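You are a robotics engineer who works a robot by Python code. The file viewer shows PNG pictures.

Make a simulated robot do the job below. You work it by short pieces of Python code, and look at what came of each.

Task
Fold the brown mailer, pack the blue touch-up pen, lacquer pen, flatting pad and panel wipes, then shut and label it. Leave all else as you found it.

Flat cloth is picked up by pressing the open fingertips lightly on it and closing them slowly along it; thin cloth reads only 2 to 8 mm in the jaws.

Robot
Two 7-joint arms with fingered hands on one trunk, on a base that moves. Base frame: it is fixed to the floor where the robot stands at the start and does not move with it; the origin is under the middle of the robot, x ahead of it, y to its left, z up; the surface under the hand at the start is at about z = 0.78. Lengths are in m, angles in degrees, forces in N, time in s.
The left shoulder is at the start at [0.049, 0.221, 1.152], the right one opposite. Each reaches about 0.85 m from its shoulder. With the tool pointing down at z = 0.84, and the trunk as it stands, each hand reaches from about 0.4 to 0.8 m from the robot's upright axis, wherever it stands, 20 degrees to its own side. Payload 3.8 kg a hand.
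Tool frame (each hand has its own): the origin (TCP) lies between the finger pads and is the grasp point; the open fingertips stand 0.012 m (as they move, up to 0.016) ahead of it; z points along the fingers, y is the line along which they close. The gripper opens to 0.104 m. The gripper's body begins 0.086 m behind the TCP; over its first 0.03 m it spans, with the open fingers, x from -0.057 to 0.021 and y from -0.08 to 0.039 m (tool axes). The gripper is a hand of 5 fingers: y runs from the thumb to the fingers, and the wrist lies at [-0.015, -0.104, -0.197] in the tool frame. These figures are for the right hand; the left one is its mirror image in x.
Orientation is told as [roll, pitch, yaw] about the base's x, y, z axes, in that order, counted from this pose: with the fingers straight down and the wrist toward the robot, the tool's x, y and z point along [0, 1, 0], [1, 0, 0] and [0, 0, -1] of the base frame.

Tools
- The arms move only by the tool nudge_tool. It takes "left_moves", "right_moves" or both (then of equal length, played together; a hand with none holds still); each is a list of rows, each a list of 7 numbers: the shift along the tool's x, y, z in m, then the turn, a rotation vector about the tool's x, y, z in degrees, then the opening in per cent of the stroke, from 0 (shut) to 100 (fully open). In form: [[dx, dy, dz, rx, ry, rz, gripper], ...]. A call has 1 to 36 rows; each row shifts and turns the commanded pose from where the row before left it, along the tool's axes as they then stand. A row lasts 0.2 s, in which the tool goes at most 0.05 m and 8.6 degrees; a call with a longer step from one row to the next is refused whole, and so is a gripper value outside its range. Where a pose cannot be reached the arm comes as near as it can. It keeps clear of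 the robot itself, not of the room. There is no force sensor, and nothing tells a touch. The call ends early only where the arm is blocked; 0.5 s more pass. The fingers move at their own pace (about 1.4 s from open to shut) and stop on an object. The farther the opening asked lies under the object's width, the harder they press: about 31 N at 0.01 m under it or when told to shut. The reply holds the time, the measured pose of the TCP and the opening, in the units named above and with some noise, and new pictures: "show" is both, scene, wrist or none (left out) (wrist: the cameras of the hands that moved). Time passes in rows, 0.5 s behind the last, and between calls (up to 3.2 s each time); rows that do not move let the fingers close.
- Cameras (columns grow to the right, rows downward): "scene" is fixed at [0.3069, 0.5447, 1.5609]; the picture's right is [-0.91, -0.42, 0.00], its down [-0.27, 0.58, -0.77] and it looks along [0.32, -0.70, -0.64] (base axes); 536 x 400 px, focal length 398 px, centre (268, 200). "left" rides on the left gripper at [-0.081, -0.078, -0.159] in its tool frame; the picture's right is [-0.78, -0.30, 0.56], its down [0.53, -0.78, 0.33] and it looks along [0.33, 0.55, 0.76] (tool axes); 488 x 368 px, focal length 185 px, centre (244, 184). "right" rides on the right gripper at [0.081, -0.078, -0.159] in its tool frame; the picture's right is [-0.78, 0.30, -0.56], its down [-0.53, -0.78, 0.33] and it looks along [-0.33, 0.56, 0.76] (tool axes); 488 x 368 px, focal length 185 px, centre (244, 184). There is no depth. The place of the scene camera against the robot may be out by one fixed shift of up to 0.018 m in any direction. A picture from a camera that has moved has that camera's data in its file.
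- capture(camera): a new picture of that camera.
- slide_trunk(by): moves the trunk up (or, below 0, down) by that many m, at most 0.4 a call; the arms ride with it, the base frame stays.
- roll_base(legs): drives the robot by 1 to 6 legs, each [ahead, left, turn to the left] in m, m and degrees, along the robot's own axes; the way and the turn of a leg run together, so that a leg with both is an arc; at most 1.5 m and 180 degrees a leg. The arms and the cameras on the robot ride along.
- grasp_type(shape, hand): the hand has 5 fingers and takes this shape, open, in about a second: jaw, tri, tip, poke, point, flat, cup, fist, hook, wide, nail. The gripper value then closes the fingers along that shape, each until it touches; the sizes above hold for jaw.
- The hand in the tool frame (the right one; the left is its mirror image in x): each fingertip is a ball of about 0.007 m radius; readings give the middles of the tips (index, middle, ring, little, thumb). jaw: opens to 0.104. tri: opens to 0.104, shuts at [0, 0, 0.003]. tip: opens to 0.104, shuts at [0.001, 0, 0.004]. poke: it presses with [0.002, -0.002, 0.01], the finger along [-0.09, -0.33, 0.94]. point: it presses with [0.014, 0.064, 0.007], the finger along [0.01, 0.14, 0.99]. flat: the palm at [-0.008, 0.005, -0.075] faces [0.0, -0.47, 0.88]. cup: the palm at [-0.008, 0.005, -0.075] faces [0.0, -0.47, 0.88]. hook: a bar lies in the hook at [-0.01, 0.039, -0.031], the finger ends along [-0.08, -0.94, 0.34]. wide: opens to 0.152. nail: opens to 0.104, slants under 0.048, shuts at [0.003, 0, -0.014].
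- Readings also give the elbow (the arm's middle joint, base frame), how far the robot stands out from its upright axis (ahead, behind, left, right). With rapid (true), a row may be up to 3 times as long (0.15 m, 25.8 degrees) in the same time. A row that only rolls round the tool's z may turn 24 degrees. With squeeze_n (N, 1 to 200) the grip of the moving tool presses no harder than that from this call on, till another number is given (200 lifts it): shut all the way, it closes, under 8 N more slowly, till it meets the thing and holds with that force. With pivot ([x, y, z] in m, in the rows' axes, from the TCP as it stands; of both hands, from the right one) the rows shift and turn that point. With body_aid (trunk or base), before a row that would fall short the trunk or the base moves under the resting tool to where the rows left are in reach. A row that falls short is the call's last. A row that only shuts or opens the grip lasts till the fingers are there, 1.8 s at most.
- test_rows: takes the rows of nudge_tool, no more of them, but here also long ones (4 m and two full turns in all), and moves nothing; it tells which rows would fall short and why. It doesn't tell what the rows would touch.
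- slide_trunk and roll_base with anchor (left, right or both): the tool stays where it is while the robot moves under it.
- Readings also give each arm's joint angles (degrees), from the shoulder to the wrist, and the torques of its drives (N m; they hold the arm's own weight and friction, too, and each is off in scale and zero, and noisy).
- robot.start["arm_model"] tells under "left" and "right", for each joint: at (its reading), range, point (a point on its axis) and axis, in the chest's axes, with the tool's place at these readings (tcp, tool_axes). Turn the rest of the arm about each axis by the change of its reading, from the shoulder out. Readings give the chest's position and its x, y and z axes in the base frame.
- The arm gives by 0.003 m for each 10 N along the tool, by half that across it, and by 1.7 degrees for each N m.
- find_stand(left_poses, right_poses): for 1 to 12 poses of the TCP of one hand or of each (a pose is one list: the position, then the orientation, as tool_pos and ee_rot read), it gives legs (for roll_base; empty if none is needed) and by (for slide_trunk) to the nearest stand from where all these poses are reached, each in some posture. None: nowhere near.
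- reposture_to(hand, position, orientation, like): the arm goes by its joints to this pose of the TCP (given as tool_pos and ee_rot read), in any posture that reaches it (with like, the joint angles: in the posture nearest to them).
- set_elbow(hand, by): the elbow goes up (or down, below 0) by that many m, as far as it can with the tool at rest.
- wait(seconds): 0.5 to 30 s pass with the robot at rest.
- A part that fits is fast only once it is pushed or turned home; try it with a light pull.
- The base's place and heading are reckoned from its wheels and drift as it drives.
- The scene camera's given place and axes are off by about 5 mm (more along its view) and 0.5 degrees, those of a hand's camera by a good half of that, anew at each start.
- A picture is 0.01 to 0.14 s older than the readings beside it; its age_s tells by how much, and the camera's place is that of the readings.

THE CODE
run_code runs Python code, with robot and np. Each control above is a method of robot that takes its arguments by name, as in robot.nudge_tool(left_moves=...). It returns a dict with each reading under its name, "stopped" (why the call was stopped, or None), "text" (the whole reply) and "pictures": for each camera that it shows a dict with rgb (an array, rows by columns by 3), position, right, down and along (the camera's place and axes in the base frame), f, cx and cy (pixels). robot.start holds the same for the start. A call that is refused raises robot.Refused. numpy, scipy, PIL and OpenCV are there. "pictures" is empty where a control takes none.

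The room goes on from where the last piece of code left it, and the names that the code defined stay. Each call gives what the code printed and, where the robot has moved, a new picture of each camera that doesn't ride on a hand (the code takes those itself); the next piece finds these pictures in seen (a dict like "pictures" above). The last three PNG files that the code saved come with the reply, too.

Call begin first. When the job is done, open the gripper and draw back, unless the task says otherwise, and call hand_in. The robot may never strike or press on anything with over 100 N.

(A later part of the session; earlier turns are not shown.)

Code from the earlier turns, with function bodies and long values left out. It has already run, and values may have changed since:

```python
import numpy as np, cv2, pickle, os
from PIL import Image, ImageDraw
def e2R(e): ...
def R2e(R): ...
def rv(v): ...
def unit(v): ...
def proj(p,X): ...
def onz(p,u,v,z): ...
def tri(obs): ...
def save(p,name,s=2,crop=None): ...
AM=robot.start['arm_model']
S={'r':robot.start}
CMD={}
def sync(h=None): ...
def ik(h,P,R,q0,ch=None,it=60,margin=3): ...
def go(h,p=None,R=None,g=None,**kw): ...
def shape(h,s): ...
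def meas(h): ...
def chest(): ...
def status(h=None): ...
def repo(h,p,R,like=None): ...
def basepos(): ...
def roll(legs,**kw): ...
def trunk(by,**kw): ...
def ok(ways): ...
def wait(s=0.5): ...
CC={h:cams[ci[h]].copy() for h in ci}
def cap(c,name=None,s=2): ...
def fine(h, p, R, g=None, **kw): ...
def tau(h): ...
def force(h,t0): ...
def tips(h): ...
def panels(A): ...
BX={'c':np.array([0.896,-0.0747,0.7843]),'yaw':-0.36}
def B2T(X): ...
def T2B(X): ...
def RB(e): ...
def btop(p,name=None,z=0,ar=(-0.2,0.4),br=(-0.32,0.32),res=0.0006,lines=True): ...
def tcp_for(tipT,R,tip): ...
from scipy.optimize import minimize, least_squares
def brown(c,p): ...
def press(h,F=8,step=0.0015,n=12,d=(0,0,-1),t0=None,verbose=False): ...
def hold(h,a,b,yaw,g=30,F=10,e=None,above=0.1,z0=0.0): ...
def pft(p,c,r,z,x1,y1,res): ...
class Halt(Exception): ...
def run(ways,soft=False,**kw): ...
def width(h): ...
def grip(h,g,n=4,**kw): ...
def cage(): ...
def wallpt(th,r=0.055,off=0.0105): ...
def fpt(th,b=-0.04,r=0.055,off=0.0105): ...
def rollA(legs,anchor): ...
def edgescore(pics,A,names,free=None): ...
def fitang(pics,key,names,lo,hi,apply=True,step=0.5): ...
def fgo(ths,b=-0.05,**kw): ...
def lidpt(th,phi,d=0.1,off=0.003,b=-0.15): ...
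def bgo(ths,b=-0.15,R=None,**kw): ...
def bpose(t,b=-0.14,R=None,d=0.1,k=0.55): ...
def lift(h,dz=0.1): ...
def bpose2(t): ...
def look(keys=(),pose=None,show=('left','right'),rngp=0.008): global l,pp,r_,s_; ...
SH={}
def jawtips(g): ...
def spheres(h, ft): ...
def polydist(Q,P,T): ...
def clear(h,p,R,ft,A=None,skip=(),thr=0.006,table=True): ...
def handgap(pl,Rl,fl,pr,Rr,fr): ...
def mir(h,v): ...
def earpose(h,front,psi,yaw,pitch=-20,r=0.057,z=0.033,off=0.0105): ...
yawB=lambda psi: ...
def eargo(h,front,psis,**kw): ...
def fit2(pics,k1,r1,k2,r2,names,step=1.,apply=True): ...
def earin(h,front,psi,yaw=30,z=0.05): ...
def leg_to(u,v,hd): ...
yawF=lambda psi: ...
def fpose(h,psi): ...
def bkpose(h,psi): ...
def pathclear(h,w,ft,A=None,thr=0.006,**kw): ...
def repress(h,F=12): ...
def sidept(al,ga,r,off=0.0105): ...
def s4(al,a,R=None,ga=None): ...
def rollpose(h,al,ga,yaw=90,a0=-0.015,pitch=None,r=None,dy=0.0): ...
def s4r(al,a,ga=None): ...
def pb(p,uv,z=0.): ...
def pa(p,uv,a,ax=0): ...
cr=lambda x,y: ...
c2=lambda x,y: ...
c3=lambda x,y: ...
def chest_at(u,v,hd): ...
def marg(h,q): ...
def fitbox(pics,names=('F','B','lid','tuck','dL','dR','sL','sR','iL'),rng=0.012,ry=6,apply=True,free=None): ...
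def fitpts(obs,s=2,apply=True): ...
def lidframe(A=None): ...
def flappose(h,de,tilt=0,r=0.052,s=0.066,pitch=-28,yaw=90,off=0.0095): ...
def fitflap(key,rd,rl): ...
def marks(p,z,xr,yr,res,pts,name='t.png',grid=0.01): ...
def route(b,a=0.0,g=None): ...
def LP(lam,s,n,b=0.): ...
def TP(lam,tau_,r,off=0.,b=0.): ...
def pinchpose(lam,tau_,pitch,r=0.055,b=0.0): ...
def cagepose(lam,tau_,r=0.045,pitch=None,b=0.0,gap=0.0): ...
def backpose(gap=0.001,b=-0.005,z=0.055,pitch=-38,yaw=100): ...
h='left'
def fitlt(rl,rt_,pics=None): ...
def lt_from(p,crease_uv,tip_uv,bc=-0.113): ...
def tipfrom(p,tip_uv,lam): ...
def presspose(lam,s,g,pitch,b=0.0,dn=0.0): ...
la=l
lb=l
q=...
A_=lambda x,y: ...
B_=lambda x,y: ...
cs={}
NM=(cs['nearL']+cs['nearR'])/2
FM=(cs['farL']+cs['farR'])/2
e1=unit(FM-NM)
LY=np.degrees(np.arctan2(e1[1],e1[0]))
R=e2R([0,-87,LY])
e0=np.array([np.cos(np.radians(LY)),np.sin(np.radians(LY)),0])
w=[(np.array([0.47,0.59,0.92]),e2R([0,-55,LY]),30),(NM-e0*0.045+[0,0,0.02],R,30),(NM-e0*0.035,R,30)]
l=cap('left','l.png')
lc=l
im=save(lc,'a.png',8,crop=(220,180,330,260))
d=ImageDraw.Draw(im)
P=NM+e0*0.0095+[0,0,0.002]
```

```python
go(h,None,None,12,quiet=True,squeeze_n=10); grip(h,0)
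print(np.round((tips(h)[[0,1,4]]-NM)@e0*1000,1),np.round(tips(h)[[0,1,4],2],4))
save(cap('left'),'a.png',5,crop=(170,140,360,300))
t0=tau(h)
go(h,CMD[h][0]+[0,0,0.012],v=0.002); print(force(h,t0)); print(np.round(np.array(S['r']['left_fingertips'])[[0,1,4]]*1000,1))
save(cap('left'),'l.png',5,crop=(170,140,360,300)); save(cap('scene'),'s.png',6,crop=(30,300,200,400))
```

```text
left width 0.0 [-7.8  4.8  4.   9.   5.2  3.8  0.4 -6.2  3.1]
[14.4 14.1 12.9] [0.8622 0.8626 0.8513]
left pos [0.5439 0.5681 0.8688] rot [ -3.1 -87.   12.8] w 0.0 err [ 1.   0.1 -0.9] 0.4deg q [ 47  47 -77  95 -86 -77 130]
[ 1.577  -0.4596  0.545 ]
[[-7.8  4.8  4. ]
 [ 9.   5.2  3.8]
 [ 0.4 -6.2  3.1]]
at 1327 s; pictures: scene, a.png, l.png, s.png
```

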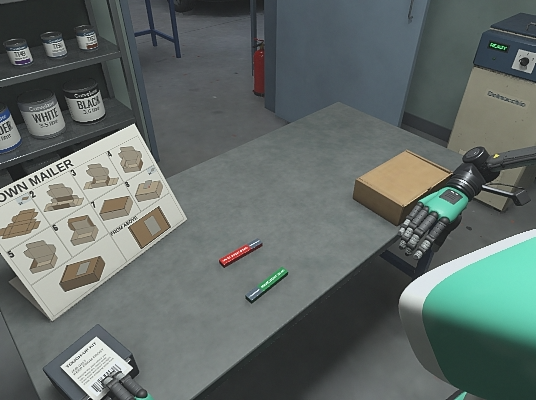

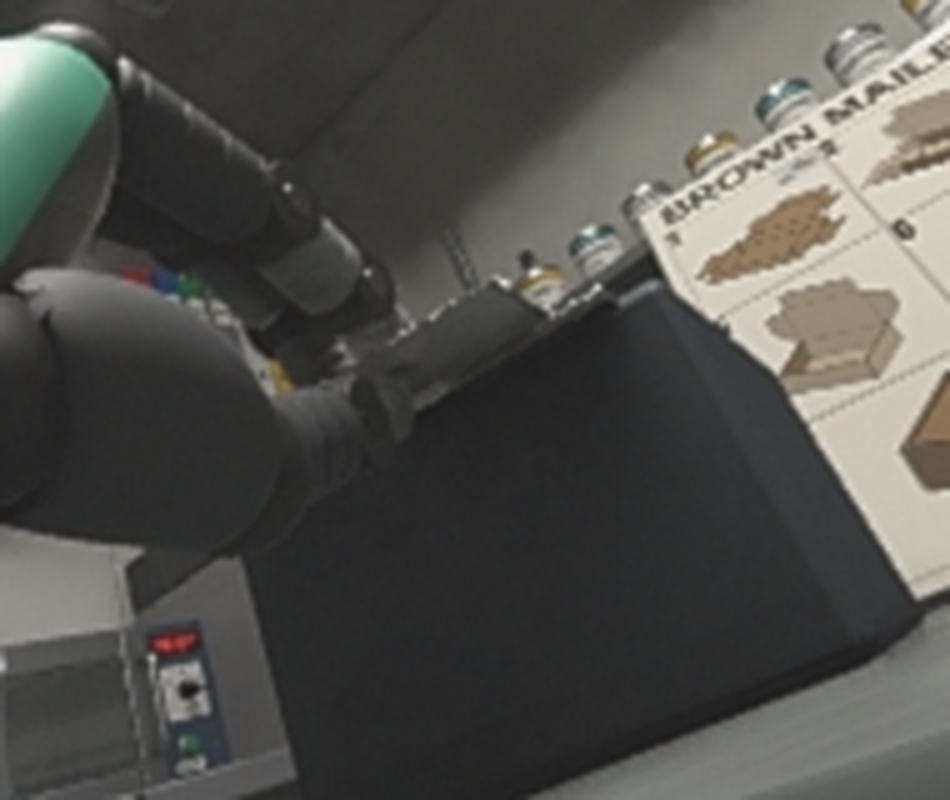

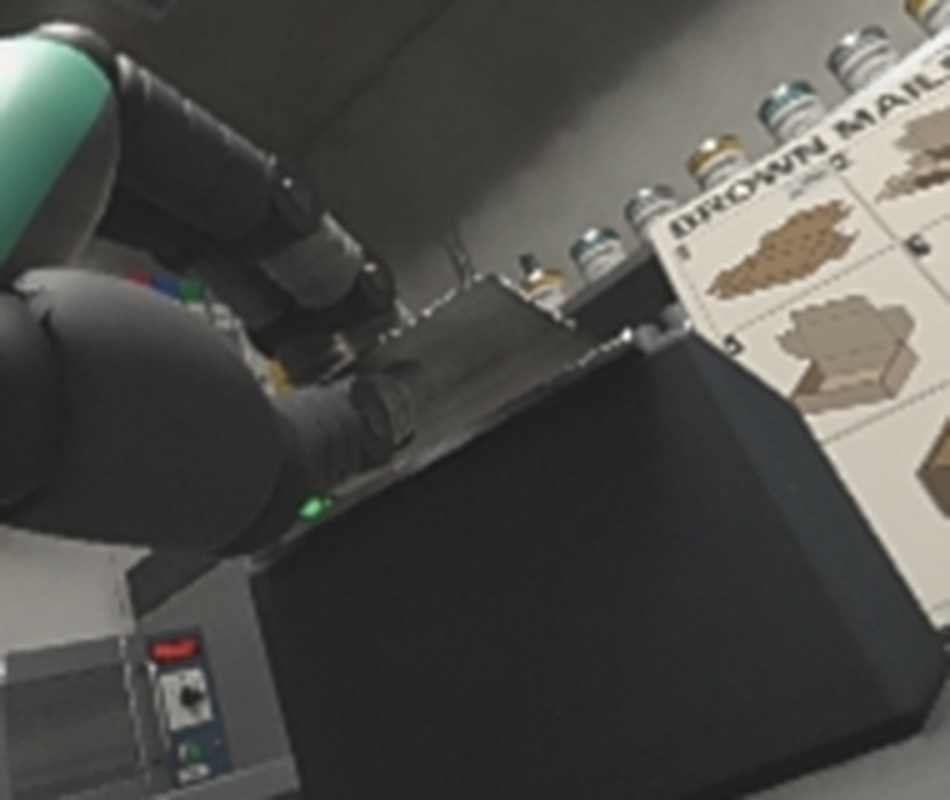

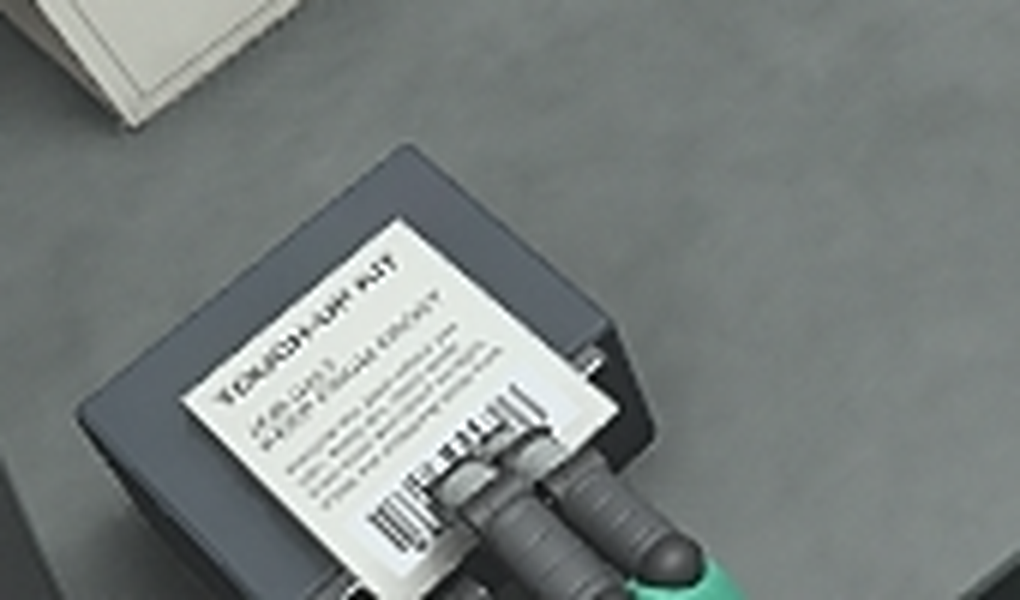

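```python
go(h,CMD[h][0]+[0,0,0.05],v=0.005); wait(1)
l=cap('left'); s_=cap('scene'); save(l,'l.png',5,crop=(170,120,360,300)); save(s_,'s.png',6,crop=(20,290,200,400))
r_=cap('right','r.png')
```

```text
left pos [0.5439 0.5672 0.9191] rot [ -4.  -87.   13.5] w 0.0 err [ 1.1 -0.7 -0.6] 0.2deg q [ 49  52 -74 104 -82 -74 125]
at 1330 s; pictures: scene, l.png, s.png, r.png
```

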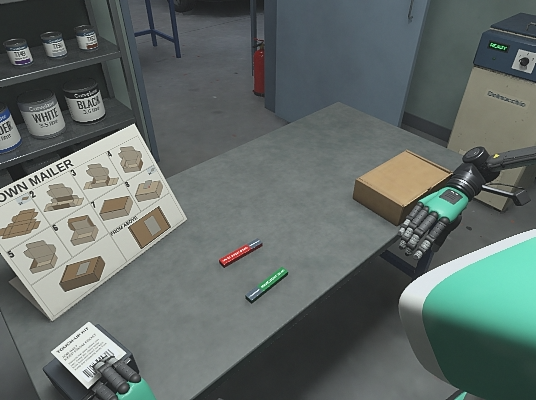

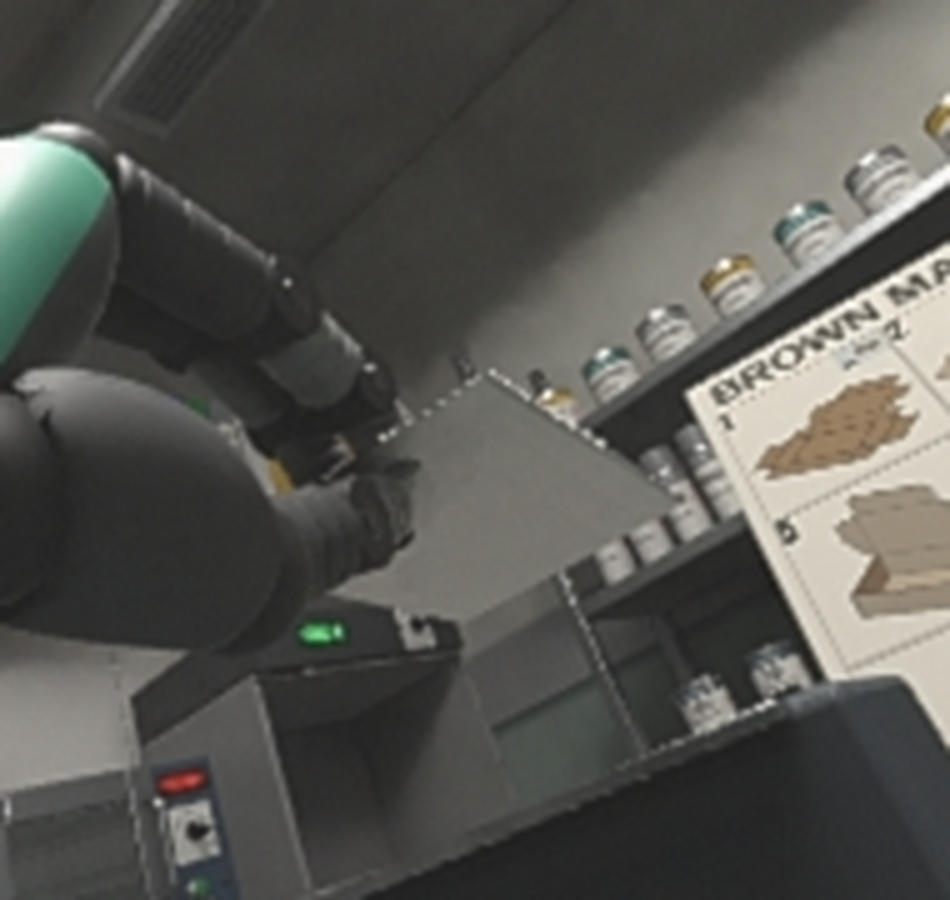

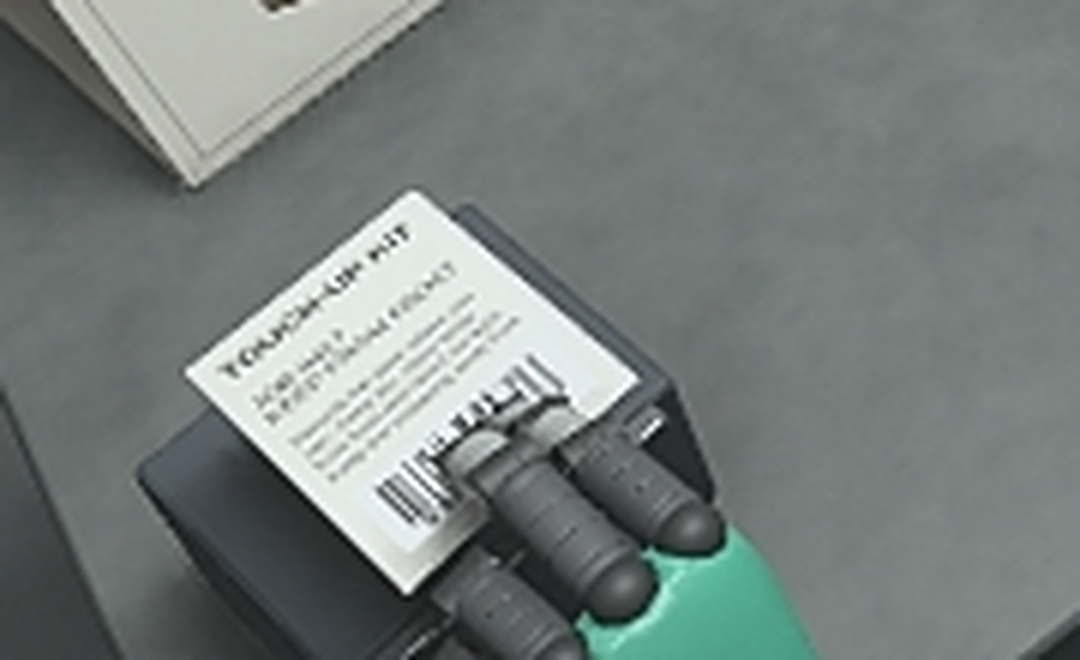

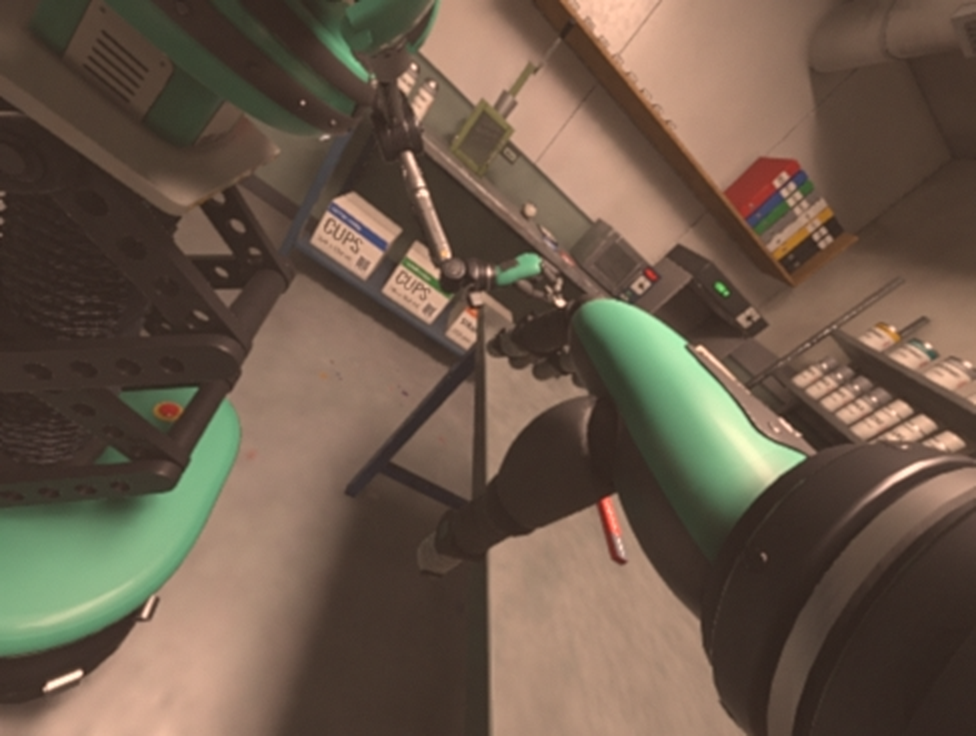

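```python
import inspect
status()
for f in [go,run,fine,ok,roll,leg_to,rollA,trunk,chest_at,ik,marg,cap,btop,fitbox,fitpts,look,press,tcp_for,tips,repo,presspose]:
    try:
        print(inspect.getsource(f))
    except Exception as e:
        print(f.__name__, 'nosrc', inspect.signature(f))
```

```text
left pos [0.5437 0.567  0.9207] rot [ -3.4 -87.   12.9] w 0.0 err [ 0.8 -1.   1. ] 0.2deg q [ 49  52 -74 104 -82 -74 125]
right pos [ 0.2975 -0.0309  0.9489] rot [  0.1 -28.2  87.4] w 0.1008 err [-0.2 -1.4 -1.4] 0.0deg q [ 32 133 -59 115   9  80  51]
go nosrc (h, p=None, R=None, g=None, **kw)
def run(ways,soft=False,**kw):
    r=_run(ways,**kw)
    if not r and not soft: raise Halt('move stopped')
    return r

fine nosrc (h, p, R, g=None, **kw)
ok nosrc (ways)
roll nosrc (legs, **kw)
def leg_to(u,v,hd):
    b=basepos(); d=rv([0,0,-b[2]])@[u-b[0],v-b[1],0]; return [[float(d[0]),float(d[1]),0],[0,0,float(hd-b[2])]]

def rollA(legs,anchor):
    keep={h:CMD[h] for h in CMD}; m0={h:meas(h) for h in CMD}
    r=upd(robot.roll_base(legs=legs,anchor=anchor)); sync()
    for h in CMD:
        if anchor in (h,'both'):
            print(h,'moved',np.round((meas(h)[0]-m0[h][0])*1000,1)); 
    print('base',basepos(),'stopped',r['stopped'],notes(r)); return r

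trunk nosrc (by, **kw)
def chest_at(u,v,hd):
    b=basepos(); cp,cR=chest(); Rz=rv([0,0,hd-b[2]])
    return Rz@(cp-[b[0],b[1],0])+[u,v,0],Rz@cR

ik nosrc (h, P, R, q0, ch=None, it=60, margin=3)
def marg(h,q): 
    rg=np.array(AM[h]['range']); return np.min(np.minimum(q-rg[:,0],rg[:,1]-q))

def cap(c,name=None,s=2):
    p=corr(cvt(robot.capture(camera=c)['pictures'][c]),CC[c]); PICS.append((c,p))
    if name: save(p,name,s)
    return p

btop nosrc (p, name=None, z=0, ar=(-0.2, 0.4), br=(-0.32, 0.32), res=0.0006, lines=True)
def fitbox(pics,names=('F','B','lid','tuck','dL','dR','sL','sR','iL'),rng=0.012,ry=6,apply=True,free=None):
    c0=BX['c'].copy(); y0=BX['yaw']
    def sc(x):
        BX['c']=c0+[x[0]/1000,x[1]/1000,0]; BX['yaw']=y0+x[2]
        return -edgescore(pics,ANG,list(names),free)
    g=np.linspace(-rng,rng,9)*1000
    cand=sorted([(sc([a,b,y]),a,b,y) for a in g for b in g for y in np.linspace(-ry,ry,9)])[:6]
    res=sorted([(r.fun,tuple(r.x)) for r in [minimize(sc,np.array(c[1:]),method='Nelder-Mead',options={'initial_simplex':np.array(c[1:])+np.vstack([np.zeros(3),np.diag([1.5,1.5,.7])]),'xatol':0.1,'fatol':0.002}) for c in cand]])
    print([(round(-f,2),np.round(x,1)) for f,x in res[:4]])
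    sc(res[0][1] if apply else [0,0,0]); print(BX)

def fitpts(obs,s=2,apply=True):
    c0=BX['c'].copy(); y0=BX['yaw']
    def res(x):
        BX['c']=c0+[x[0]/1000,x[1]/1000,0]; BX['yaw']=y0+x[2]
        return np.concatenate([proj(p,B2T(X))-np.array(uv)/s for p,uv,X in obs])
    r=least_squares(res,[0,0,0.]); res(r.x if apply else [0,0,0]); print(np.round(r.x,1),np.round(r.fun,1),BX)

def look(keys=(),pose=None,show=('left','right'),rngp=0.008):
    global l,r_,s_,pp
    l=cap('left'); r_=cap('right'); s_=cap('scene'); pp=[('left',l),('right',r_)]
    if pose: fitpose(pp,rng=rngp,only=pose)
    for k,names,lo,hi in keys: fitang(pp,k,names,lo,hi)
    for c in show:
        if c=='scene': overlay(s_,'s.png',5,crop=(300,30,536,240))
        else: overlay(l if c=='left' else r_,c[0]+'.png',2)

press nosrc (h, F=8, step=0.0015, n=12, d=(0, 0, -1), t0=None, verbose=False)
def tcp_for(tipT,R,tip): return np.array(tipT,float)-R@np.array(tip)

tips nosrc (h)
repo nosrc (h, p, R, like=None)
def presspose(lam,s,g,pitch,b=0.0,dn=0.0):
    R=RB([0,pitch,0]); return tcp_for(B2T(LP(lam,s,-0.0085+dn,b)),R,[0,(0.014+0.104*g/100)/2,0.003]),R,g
at 1330 s; pictures: none, as the robot has not moved
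```

```python
l=cap('left','l.png',2); s_=cap('scene','s.png',2); r_=cap('right','r.png',2)
print(tips('left')); print(basepos(), chest()); print(BX)
print(l.keys())
```

```text
[[0.5492 0.56   0.9253]
 [0.5462 0.5766 0.9257]
 [0.4739 0.5811 0.9203]
 [0.4677 0.5914 0.9183]
 [0.5464 0.5679 0.9143]]
[-0.0257  0.2969  7.6   ] (array([0.0012, 0.3018, 1.1031]), array([[ 0.9709, -0.1335,  0.1985],
       [ 0.1308,  0.991 ,  0.0267],
       [-0.2003,  0.0001,  0.9797]]))
{'c': array([ 0.5208, -0.3552,  0.7843]), 'yaw': np.float64(-3.6637085867589945)}
dict_keys(['position', 'right', 'down', 'along', 'f', 'cx', 'cy', 'age_s', 'rgb'])
at 1330 s; pictures: l.png, s.png, r.png
```

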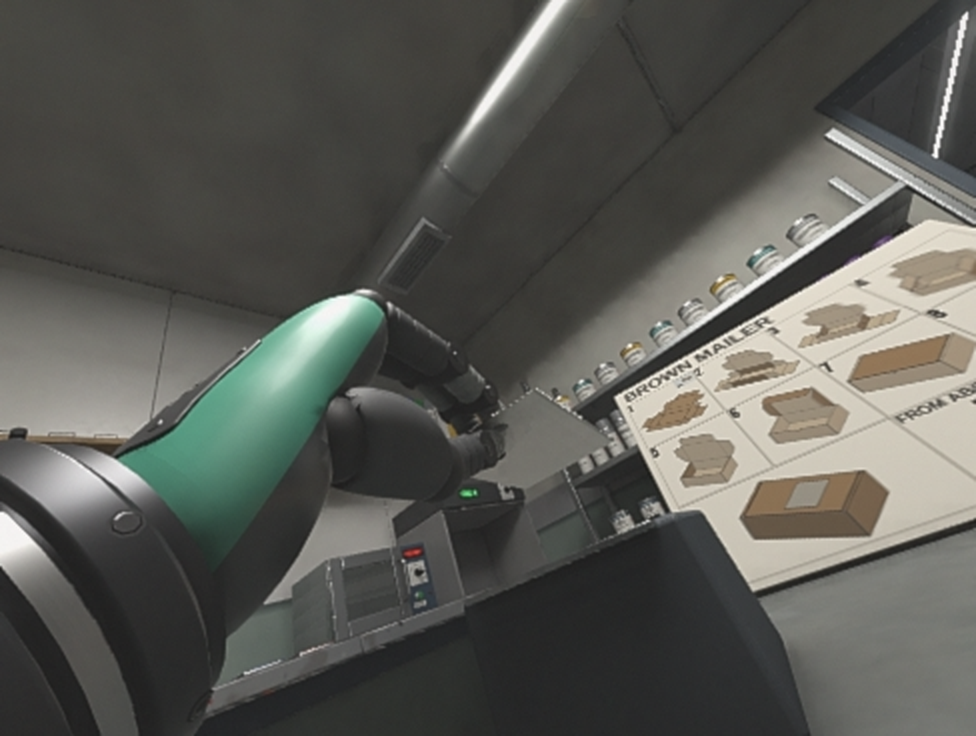

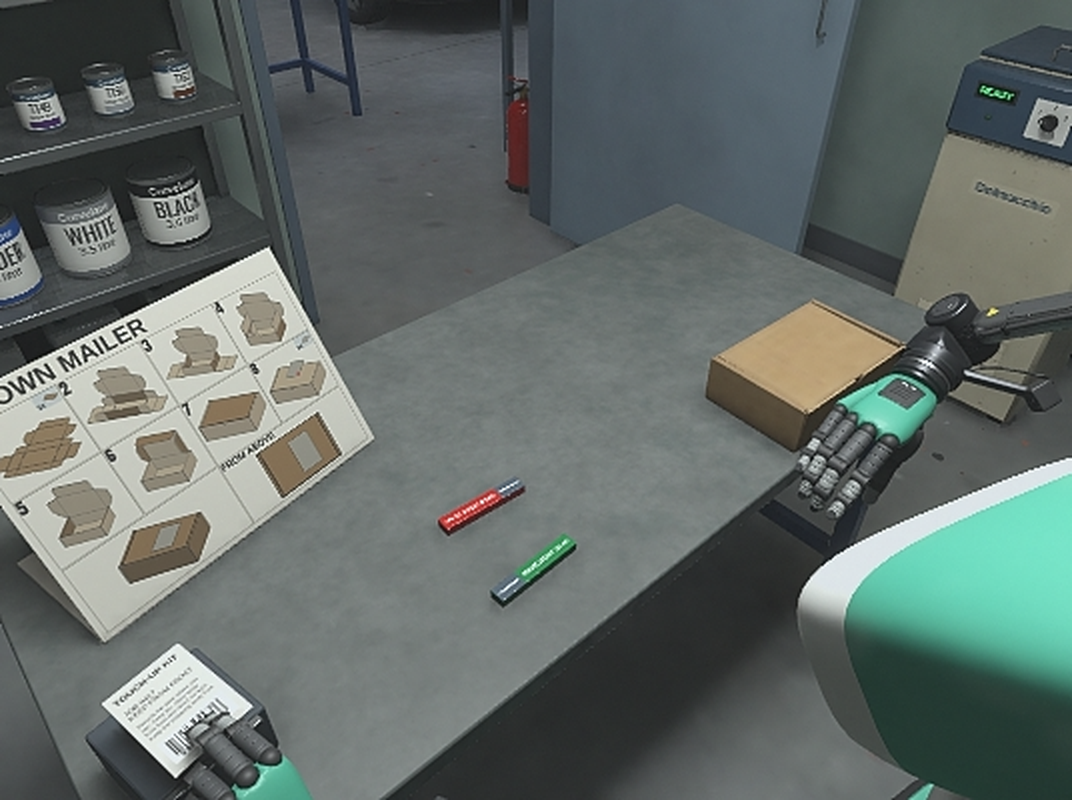

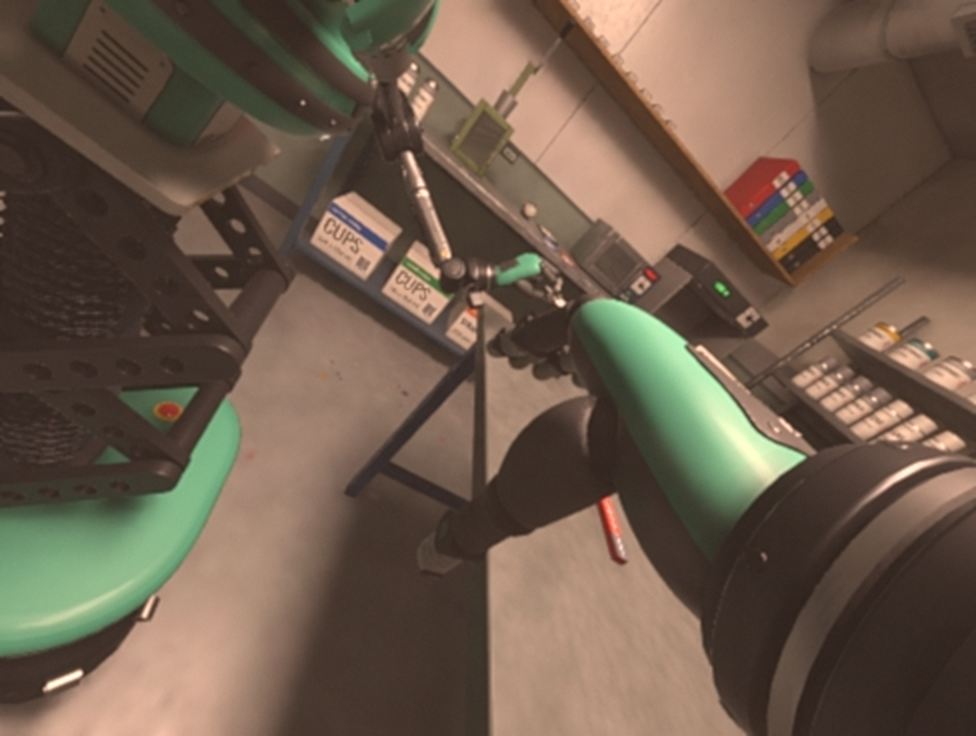

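```python
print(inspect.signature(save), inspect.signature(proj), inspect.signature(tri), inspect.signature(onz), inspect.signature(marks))
save(l,'l.png',10,crop=(220,175,320,255)); save(s_,'s.png',10,crop=(40,310,140,400))
pl_dis=l; ps_dis=s_; T_dis=meas('left')
print(T_dis)
```

```text
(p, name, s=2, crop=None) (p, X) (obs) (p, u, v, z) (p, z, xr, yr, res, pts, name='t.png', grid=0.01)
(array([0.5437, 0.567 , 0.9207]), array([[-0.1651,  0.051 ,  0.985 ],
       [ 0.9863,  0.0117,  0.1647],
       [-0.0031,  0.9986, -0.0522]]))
at 1330 s; pictures: l.png, s.png
```

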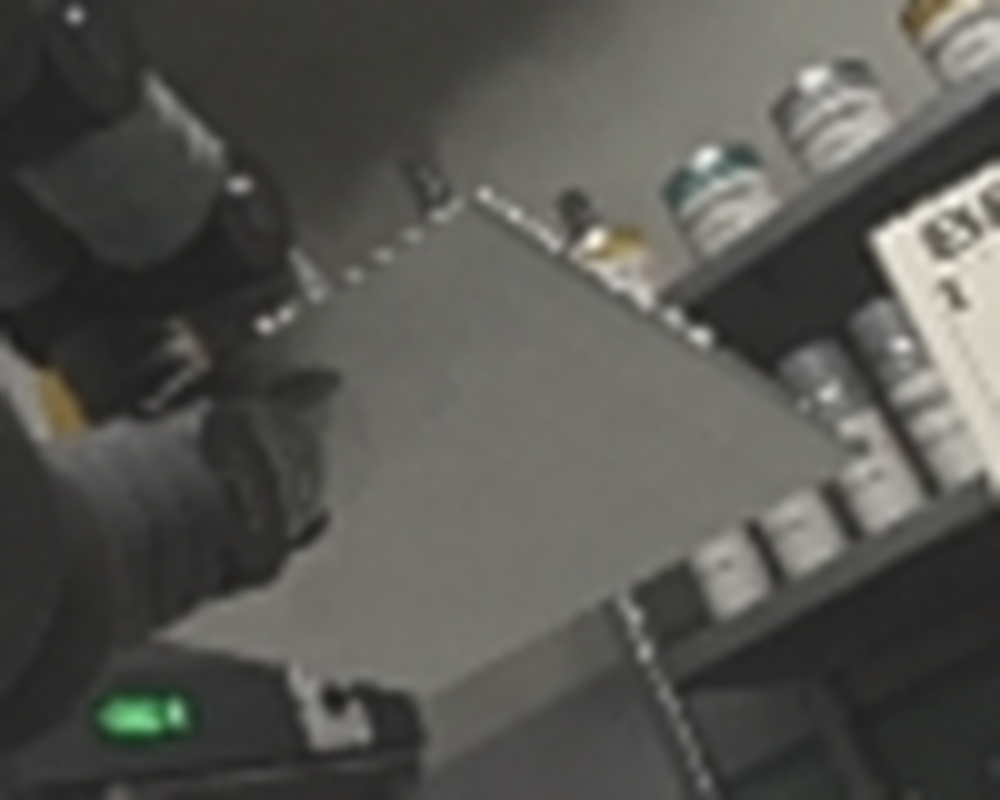

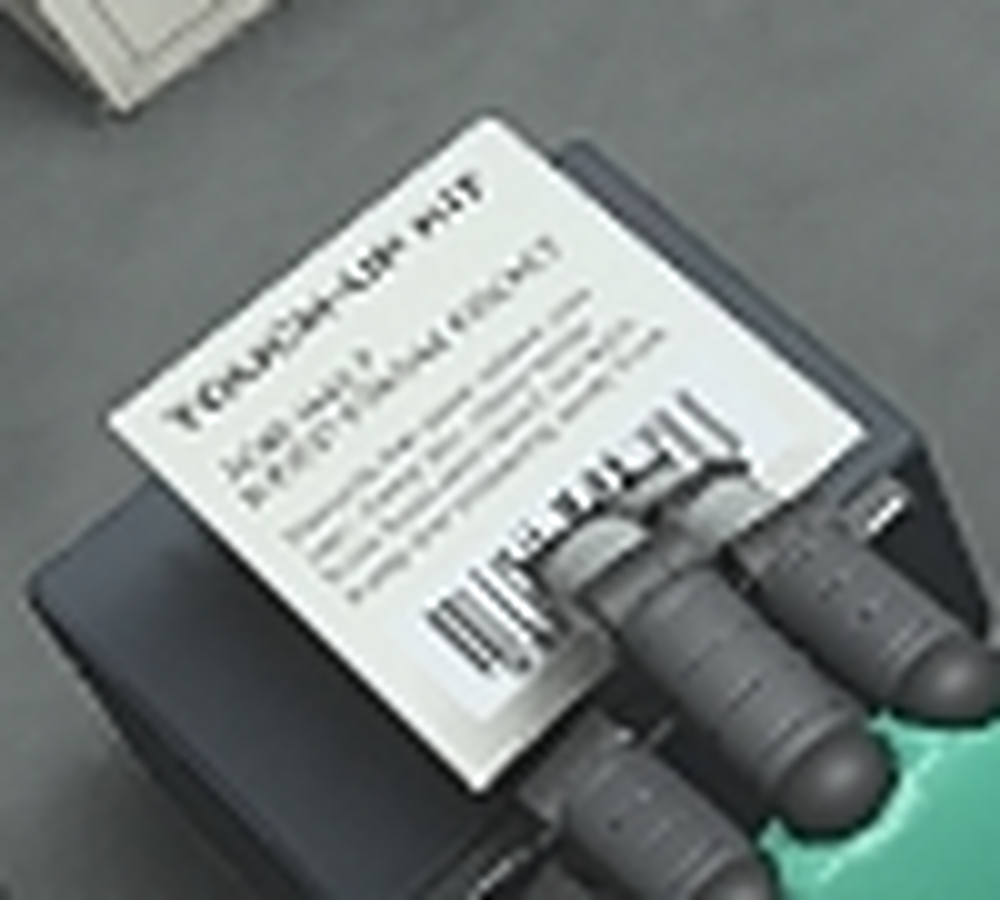

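```python
LL,LW=0.114,0.0765
def labcorn(x):
    # x: centre of near edge in tool frame (mm) + rotvec deg ; order near-right, far-right, far-left, near-left
    R=rv(list(x[3:6])); o=np.array(x[:3])/1000
    return np.array([o+R@np.array(c) for c in [(-LW/2,0,0),(-LW/2,0,LL),(LW/2,0,LL),(LW/2,0,0)]])
p0,R0=T_dis
def cr(x0,y0,s,u,v): return np.array([x0+u/s,y0+v/s])
ol=[cr(220,175,10,473,188),cr(220,175,10,858,460),cr(220,175,10,402,716)]
os_=[cr(40,310,10,868,432),cr(40,310,10,490,110),cr(40,310,10,103,420),cr(40,310,10,478,795)]
for off in (0,0.5):
    def res(x):
        C=p0+labcorn(x)@R0.T
        r=[proj(pl_dis,C[i])-(ol[i]-off) for i in range(3)]
        r+=[proj(ps_dis,C[i]+np.array(x[6:9])/1000)-(os_[i]-off) for i in range(4)]
        r+=[[x[1]*1.0, (x[2]+9.5)*0.3, x[8]*0.05]]
        return np.concatenate(r)
    r=least_squares(res,[0,0,-9.5,0,0,0,0,0,0.]); print(np.round(r.x,1),np.round(r.fun,1)); print(np.round(labcorn(r.x)*1000,1))
print(CC)
```

```text
[  4.4  -0.7  -8.    2.5   1.2  -1.1 -42.6  14.1   7.2] [-0.1 -0.3 -0.7  0.4  0.6 -0.8  0.2 -0.5  0.3  0.2  0.2  0.5 -0.5 -0.2 -0.7  0.4  0.4]
[[-33.8   0.1  -7.2]
 [-31.5  -5.  106.6]
 [ 44.9  -6.5 105. ]
 [ 42.6  -1.4  -8.9]]
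[  4.4  -0.5  -8.8   2.2   1.2  -1.2 -40.3  14.4   6.5] [-0.1 -0.2 -0.7  0.4  0.6 -0.7  0.2 -0.5  0.2  0.2  0.1  0.5 -0.5 -0.2 -0.5  0.2  0.3]
[[-33.8   0.3  -8. ]
 [-31.4  -4.2 105.9]
 [ 45.1  -5.8 104.2]
 [ 42.6  -1.3  -9.6]]
{'left': array([0.0041, 0.0032, 0.0033, 0.0034, 0.0021, 0.002 ]), 'right': array([-0.    ,  0.0004, -0.0003, -0.0047,  0.0062,  0.0028]), 'scene': array([ 0.0065,  0.0021,  0.0089,  0.0052, -0.0068, -0.0081])}
at 1330 s; pictures: none, as the robot has not moved
```

```python
LABX=np.array([4.4,-0.6,-8.4,2.3,1.2,-1.1])
print(AM['left']['range'],AM['right']['range'])
print(ik('left',p0,R0,np.array([49,52,-74,104,-82,-74,125.])))
print(SH.keys())
def labpose(tilt,a_far=0.057,b=-0.019,zf=0.0765,dz=0.0):
    # tool pose so that far edge centre of label is at blank (a_far,b,zf+dz), label tilted far end down
    Rl=RB([0,-90+tilt,0]); Rt=Rl@rv(list(LABX[3:6])).T
    far=labcorn(LABX)[1:3].mean(0)
    return B2T([a_far,b,zf+dz])-Rt@far,Rt
for t in (10,15,21):
    P,R=labpose(t); print(t,P,R2e(R),T2B(P))
```

```text
[[-66.0, 170.0], [-23.0, 147.0], [-147.0, 147.0], [2.0, 144.0], [-164.0, 164.0], [-115.0, 115.0], [-172.0, 172.0]] [[-66.0, 170.0], [-23.0, 147.0], [-147.0, 147.0], [2.0, 144.0], [-164.0, 164.0], [-115.0, 115.0], [-172.0, 172.0]]
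(array([ 49.2101,  51.9057, -73.9606, 104.535 , -81.8236, -73.6286, 124.7644]), np.float64(3.9289486071533984e-05))
dict_keys([('jaw', 100), ('jaw', 40), ('jaw', 0), ('nail', 40), ('nail', 0), ('poke', 100), ('point', 100), ('flat', 100), ('hook', 100), ('wide', 100), ('tip', 30), ('fist', 100)])
10 [ 0.5508 -0.3982  0.7601] [ 10.4661 -81.9848 -12.8389] [ 0.0328 -0.0409 -0.0242]
15 [ 0.5422 -0.3976  0.7626] [  6.9176 -77.0244  -9.3464] [ 0.0241 -0.0409 -0.0217]
21 [ 0.5321 -0.397   0.7666] [  5.0916 -71.0448  -7.5885] [ 0.014  -0.0409 -0.0177]
at 1330 s; pictures: none, as the robot has not moved
```

```python
print(labcorn(LABX)); print(B2T([0.057,-0.019,0.0765])); print(RB([0,-80,0])); print(labpose(10))
far=labcorn(LABX)[1:3].mean(0); print(far, labpose(10)[1]@far)
```

```text
[[-0.0338  0.0001 -0.0076]
 [-0.0315 -0.0045  0.1063]
 [ 0.045  -0.0059  0.1047]
 [ 0.0426 -0.0013 -0.0092]]
[ 0.5764 -0.3778  0.8608]
[[ 0.0375 -0.9719  0.2326]
 [ 0.9859  0.0739  0.1502]
 [-0.1632  0.2237  0.9609]]
(array([ 0.5508, -0.3982,  0.7601]), array([[ 0.0232, -0.981 ,  0.1927],
       [ 0.99  ,  0.0493,  0.132 ],
       [-0.139 ,  0.1877,  0.9723]]))
[ 0.0067 -0.0052  0.1055] [0.0256 0.0203 0.1007]
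at 1330 s; pictures: none, as the robot has not moved
```

```python
import types
used={}
for k,fn in list(globals().items()):
    if isinstance(fn,types.FunctionType):
        def names(c):
            s=set(c.co_names)
            for cc in c.co_consts:
                if isinstance(cc,types.CodeType): s|=names(cc)
            return s
        for n in names(fn.__code__): used.setdefault(n,[]).append(k)
for n in ['R0','p0','r','res','cr','ol','os_','LL','LW','off','far','t','P','R','f','names','used','fn','k','n']:
    print(n,used.get(n))
import subprocess; print(subprocess.run("grep -n 'R0' lib*.py | head -20",shell=True,capture_output=True,text=True).stdout)
```

```text
R0 ['e2R', 'R2e', 'res']
p0 ['res']
r None
res ['rtop']
cr None
ol ['res']
os_ ['res']
LL ['labcorn']
LW ['labcorn']
off ['res']
far None
t None
P None
R ['s4r']
f None
names None
used None
fn None
k None
n None
lib.py:5:R0=np.array([[0,1,0],[1,0,0],[0,0,-1.]]).T
lib.py:6:def e2R(e): return Rot.from_euler('xyz',e,degrees=True).as_matrix()@R0
lib.py:7:def R2e(R): return Rot.from_matrix(R@R0.T).as_euler('xyz',degrees=True)
at 1330 s; pictures: none, as the robot has not moved
```

```python
R0=np.array([[0,1,0],[1,0,0],[0,0,-1.]]).T
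print(R2e(meas('left')[1]),R2e(meas('right')[1]))
for t in (10,15,21):
    P,R=labpose(t); print(t,P,R2e(R),T2B(P))
print(SH[('poke',100)]); print(SH[('point',100)])
POKE=np.array([0.002,-0.002,0.003])
def pokepose(a,b,z,yaw=87,pitch=-20,roll=0):
    R=RB([roll,pitch,yaw]); return tcp_for(B2T([a,b,z]),R,POKE),R
qL=np.array([49,52,-74,104,-82,-74,125.]); qR=np.array([32,133,-59,115,9,80,51.])
out=[]
for bu in (-0.1,-0.05,0.0,0.05):
  for bv in (-0.65,-0.55,-0.45,-0.35):
    for hd in (-10,5,20):
      for dz in (0,0.06):
        cp,cR=chest_at(bu,bv,hd); ch=(cp+[0,0,dz],cR)
        P,R=labpose(21); q1,e1=ik('left',P,R,qL,ch)
        q2,e2=ik('left',P-R[:,2]*0.07+[0,0,0.03],R,q1,ch)
        Pr,Rr=pokepose(0.045,-0.019,0.087); q3,e3=ik('right',Pr,Rr,qR,ch)
        if max(e1,e2,e3)<0.002: out.append((min(marg('left',q1),marg('left',q2),marg('right',q3)),bu,bv,hd,dz,np.round(q1),np.round(q3)))
out.sort(key=lambda x:-x[0])
for o in out[:25]: print(np.round(o[0]),*o[1:])
```

```text
[ -3.4 -87.   12.9] [  0.1 -28.2  87.4]
10 [ 0.4724 -0.3758  0.88  ] [  6.6939 -82.2372 -11.6518] [-0.047  -0.0236  0.0957]
15 [ 0.4744 -0.3759  0.889 ] [  3.5439 -77.2669  -8.5491] [-0.0449 -0.0236  0.1047]
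21 [ 0.4779 -0.3761  0.8995] [  1.9543 -71.2818  -7.0169] [-0.0414 -0.0236  0.1152]
[[ 0.0019  0.0006  0.0026]
 [-0.0091 -0.0037 -0.0472]
 [-0.0259 -0.0073 -0.0562]
 [-0.0363 -0.0087 -0.061 ]
 [ 0.0066 -0.0028 -0.0411]]
[[ 0.0149  0.0626 -0.0004]
 [-0.0102 -0.0059 -0.0577]
 [-0.0252 -0.0105 -0.0624]
 [-0.0376 -0.0107 -0.0673]
 [ 0.0184  0.0305 -0.0276]]
23.0 0.05 -0.35 20 0.06 [ 39.  14. -92. 104. -84. -68.  98.] [-40. 111.  22. 112.  -5.  24.  80.]
22.0 -0.05 -0.35 20 0 [ 50.   7. -84.  97. -70. -60.  96.] [-42. 125.  26.  90.   8.  39.  81.]
21.0 0.0 -0.35 20 0 [ 45.  11. -86. 106. -73. -64.  91.] [-32. 120.  18. 104.   4.  32.  82.]
18.0 0.0 -0.35 20 0.06 [ 43.  10. -89.  96. -80. -65. 102.] [-48. 118.  29. 100.   3.  30.  76.]
15.0 0.05 -0.35 20 0 [ 41.  14. -89. 113. -77. -67.  88.] [-20. 117.   7. 116.   3.  27.  82.]
15.0 -0.1 -0.35 20 0 [ 54.   2. -82.  86. -69. -57. 101.] [-50. 132.  30.  75.  13.  47.  79.]
12.0 0.05 -0.45 20 0.06 [ 41.  32. -89. 114. -84. -64. 106.] [-54. 127.  37. 110.  10.  13.  76.]
12.0 -0.05 -0.35 20 0.06 [ 47.   6. -87.  88. -78. -61. 106.] [-54. 125.  32.  87.  10.  37.  73.]
10.0 0.0 -0.45 20 0 [ 47.  29. -83. 116. -72. -60.  99.] [-43. 133.  31. 101.  14.  23.  82.]
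10.0 0.0 -0.45 20 0.06 [ 45.  27. -87. 107. -80. -61. 109.] [-56. 132.  38.  98.  13.  20.  75.]
9.0 0.05 -0.35 5 0 [ 39.  25. -86. 121. -78. -78.  86.] [-45. 138.  35. 103.  12.  30.  78.]
9.0 0.05 -0.35 5 0.06 [ 36.  24. -89. 111. -84. -79.  96.] [-57. 137.  39.  99.  11.  27.  72.]
9.0 -0.05 -0.45 20 0 [ 51.  24. -81. 107. -69. -56. 102.] [-49. 138.  33.  88.  16.  31.  82.]
6.0 -0.05 -0.45 20 0.06 [ 49.  22. -85.  98. -78. -57. 112.] [-60. 138.  38.  84.  17.  29.  75.]
5.0 -0.1 -0.35 20 0.06 [ 51.   0. -86.  77. -78. -58. 112.] [-61. 133.  33.  71.  16.  46.  72.]
4.0 0.05 -0.55 20 0.06 [ 43.  49. -87. 119. -86. -61. 120.] [-62. 143.  47. 101.  20.   6.  75.]
4.0 0.0 -0.35 5 0 [ 43.  24. -83. 115. -73. -74.  89.] [-50. 143.  37.  90.  14.  37.  78.]
4.0 0.0 -0.35 5 0.06 [ 41.  23. -85. 106. -79. -75.  99.] [-60. 143.  40.  86.  14.  35.  72.]
3.0 0.05 -0.45 20 0 [ 43.  33. -86. 124. -76. -63.  96.] [-38. 129.  29. 113.  13.  16.  81.]
3.0 -0.1 -0.45 20 0 [ 55.  19. -80.  97. -68. -52. 106.] [-55. 144.  35.  72.  17.  39.  82.]
3.0 -0.05 -0.35 5 0 [ 47.  21. -80. 108. -69. -70.  93.] [-63. 144.  52.  74.  -3.  44.  90.]
3.0 0.0 -0.55 20 0 [ 50.  46. -81. 121. -73. -54. 112.] [-56. 144.  47.  93.  -2.  16. 101.]
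at 1330 s; pictures: none, as the robot has not moved
```

```python
P,R=meas('left')
w={'left':[(P+[0,0,0.04],R,0),(P+[-0.04,-0.02,0.06],R,0)]}
print(ok(w))
run(w,v=0.08)
trunk(0.03); sync(); status()
cp,cR=chest_at(0.0,-0.43,22); ch=(cp,cR)
for yaw in (45,60,75,87):
    for pitch in (-10,-20,-35):
        Pr,Rr=pokepose(0.045,-0.019,0.087,yaw,pitch); q3,e3=ik('right',Pr,Rr,qR,ch); print(yaw,pitch,np.round(q3),round(e3,4))
print(ik('left',*labpose(21),qL,ch))
```

```text
True
left pos [0.5069 0.547  0.9781] rot [ -2.9 -86.9  12.6] w 0.0 err [ 3.3  0.  -2.6] 0.2deg q [ 50  58 -72 120 -76 -75 114]
chest [-0.0096  0.3     1.1348] [ 0.9781  0.1318 -0.1609] [-0.209, 0.247] stopped None
left pos [0.5047 0.5457 1.0094] rot [ -1.2 -86.9  10.9] w 0.0 err [0. 0. 0.] 0.0deg q [ 21  46 -41 118 -88 -56 112]
right pos [ 0.299  -0.0303  0.9776] rot [  0.2 -28.2  87.4] w 0.1008 err [0. 0. 0.] 0.0deg q [ 32 130 -58 113   6  78  54]
45 -10 [-41. 135.  29. 118.  36. -26.  90.] 0.0
45 -20 [-54. 121.  41. 122.  15. -33.  94.] 0.0001
45 -35 [ 52.  70. -67. 125.  -7. -34.  81.] 0.0001
60 -10 [-37. 139.  21. 113.  27.  -6.  92.] 0.0
60 -20 [-51. 120.  36. 116.  18. -13.  82.] 0.0
60 -35 [ 43.  71. -55. 118.  23. -12.  46.] 0.0002
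75 -10 [-39. 139.  21. 106.  15.  10.  93.] 0.0001
75 -20 [-48. 124.  31. 108.  13.   8.  82.] 0.0
75 -35 [ 43.  69. -51. 108. -57.  18. 122.] 0.0001
87 -10 [-43. 139.  24.  99.   8.  23.  90.] 0.0001
87 -20 [-51. 127.  32. 100.  10.  23.  80.] 0.0
87 -35 [ 39.  60. -39.  98. -54.  39. 111.] 0.0
(array([ 45.274 ,  22.7199, -86.5475, 106.9971, -75.7498, -59.4271, 103.9248]), np.float64(2.3598168254547527e-06))
at 1332 s; pictures: scene
```

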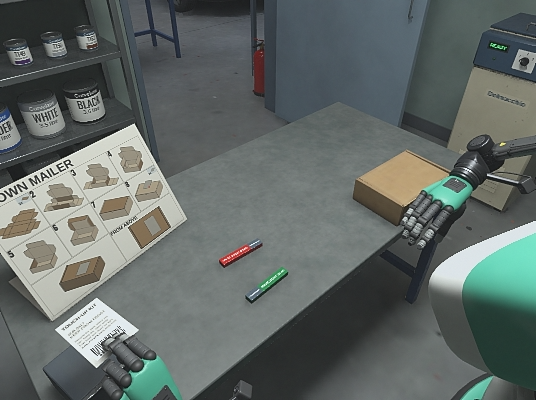

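```python
lg=leg_to(-0.01,-0.43,22); print(lg)
roll(lg); sync(); status(); print(basepos())
l=cap('left','l.png',2); r_=cap('right','r.png',2)
```

```text
[[-0.08060818620881638, -0.7225638006453886, 0], [0, 0, 14.4]]
base [-0.0084 -0.4393 21.7   ] stopped None
left pos [ 0.4477 -0.0702  1.0105] rot [ -1.  -87.1  24.8] w 0.0 err [0. 0. 0.] 0.0deg q [ 21  46 -42 118 -88 -56 112]
right pos [ 0.3883 -0.6785  0.9785] rot [  0.3 -28.2 101.4] w 0.1008 err [0. 0. 0.] 0.0deg q [ 32 130 -58 113   6  78  54]
[-0.0084 -0.4393 21.7   ]
at 1338 s; pictures: scene, l.png, r.png
```

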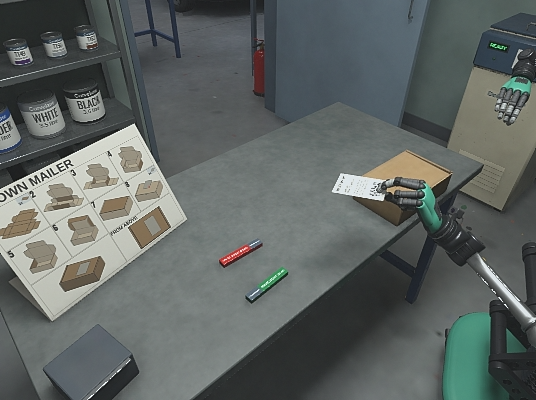

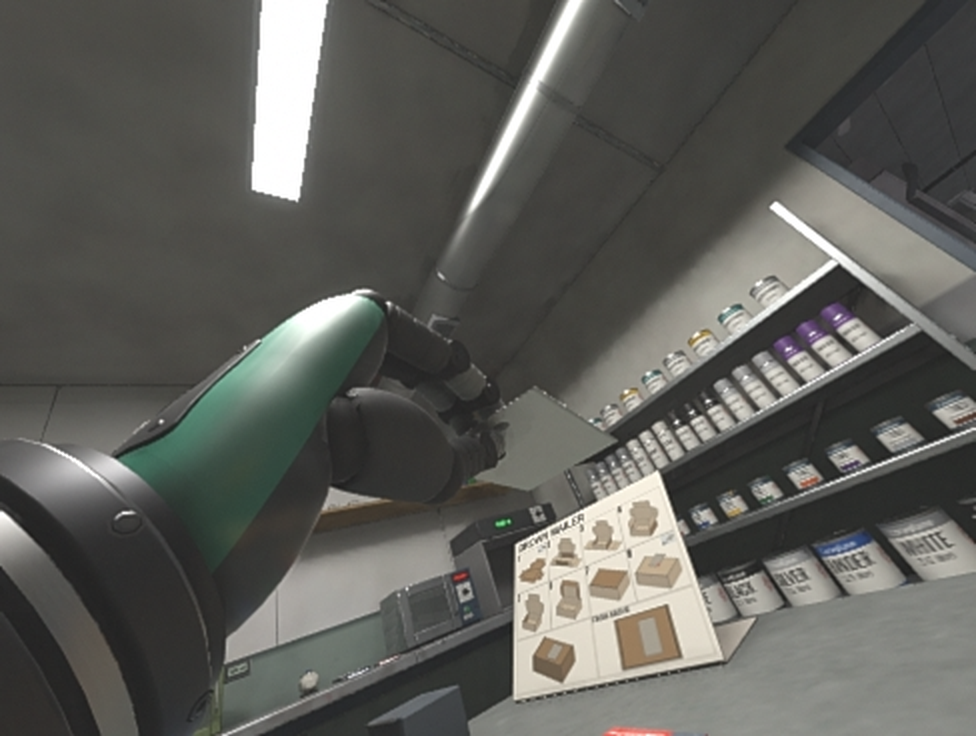

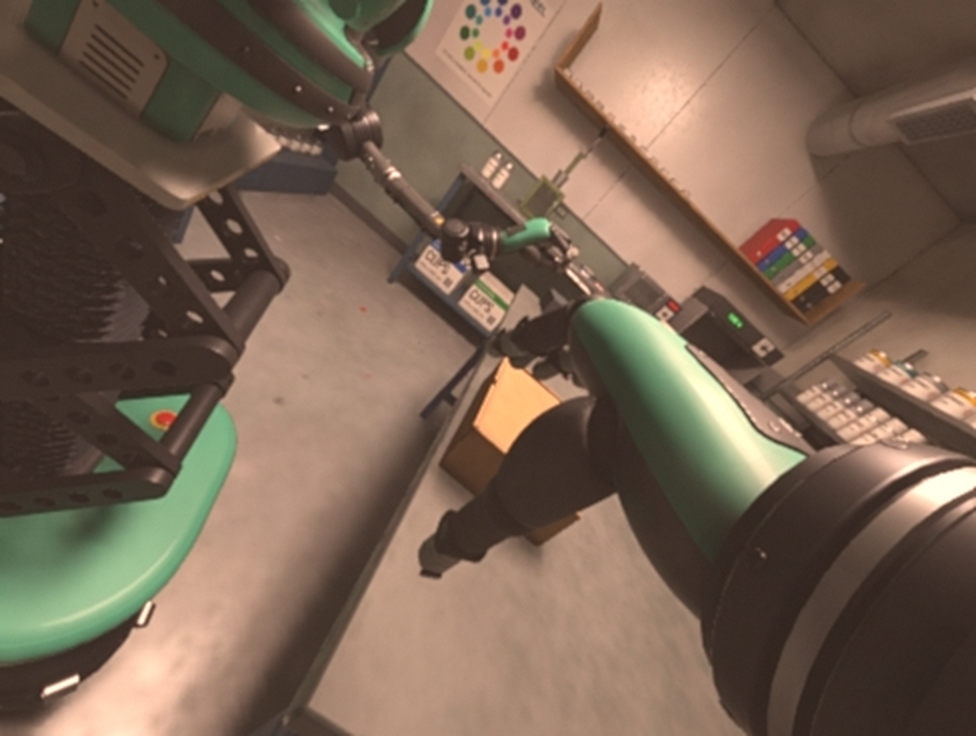

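```python
shape('right','poke'); wait(1); sync()
Pr,Rr=pokepose(0.09,-0.14,0.20,80,-15)
w={'right':[(Pr,Rr,100)]}
print(ok(w))
if ok(w): run(w,v=0.12)
status(); print(tips('right')); print((tips('right')-meas('right')[0])@meas('right')[1])
r_=cap('right','r.png',2); btop(r_,'t.png',0.074,(-0.16,0.16),(-0.22,0.22),0.0005)
```

```text
True
Traceback (most recent call last):
  File "code199", line 5, in <module>
    if ok(w): run(w,v=0.12)
              ~~~^^^^^^^^^^
  File "code38", line 5, in run
    r=_run(ways,**kw)
Refused: row 1 steps farther than a row can; nothing moved
at 1341 s; pictures: scene
```

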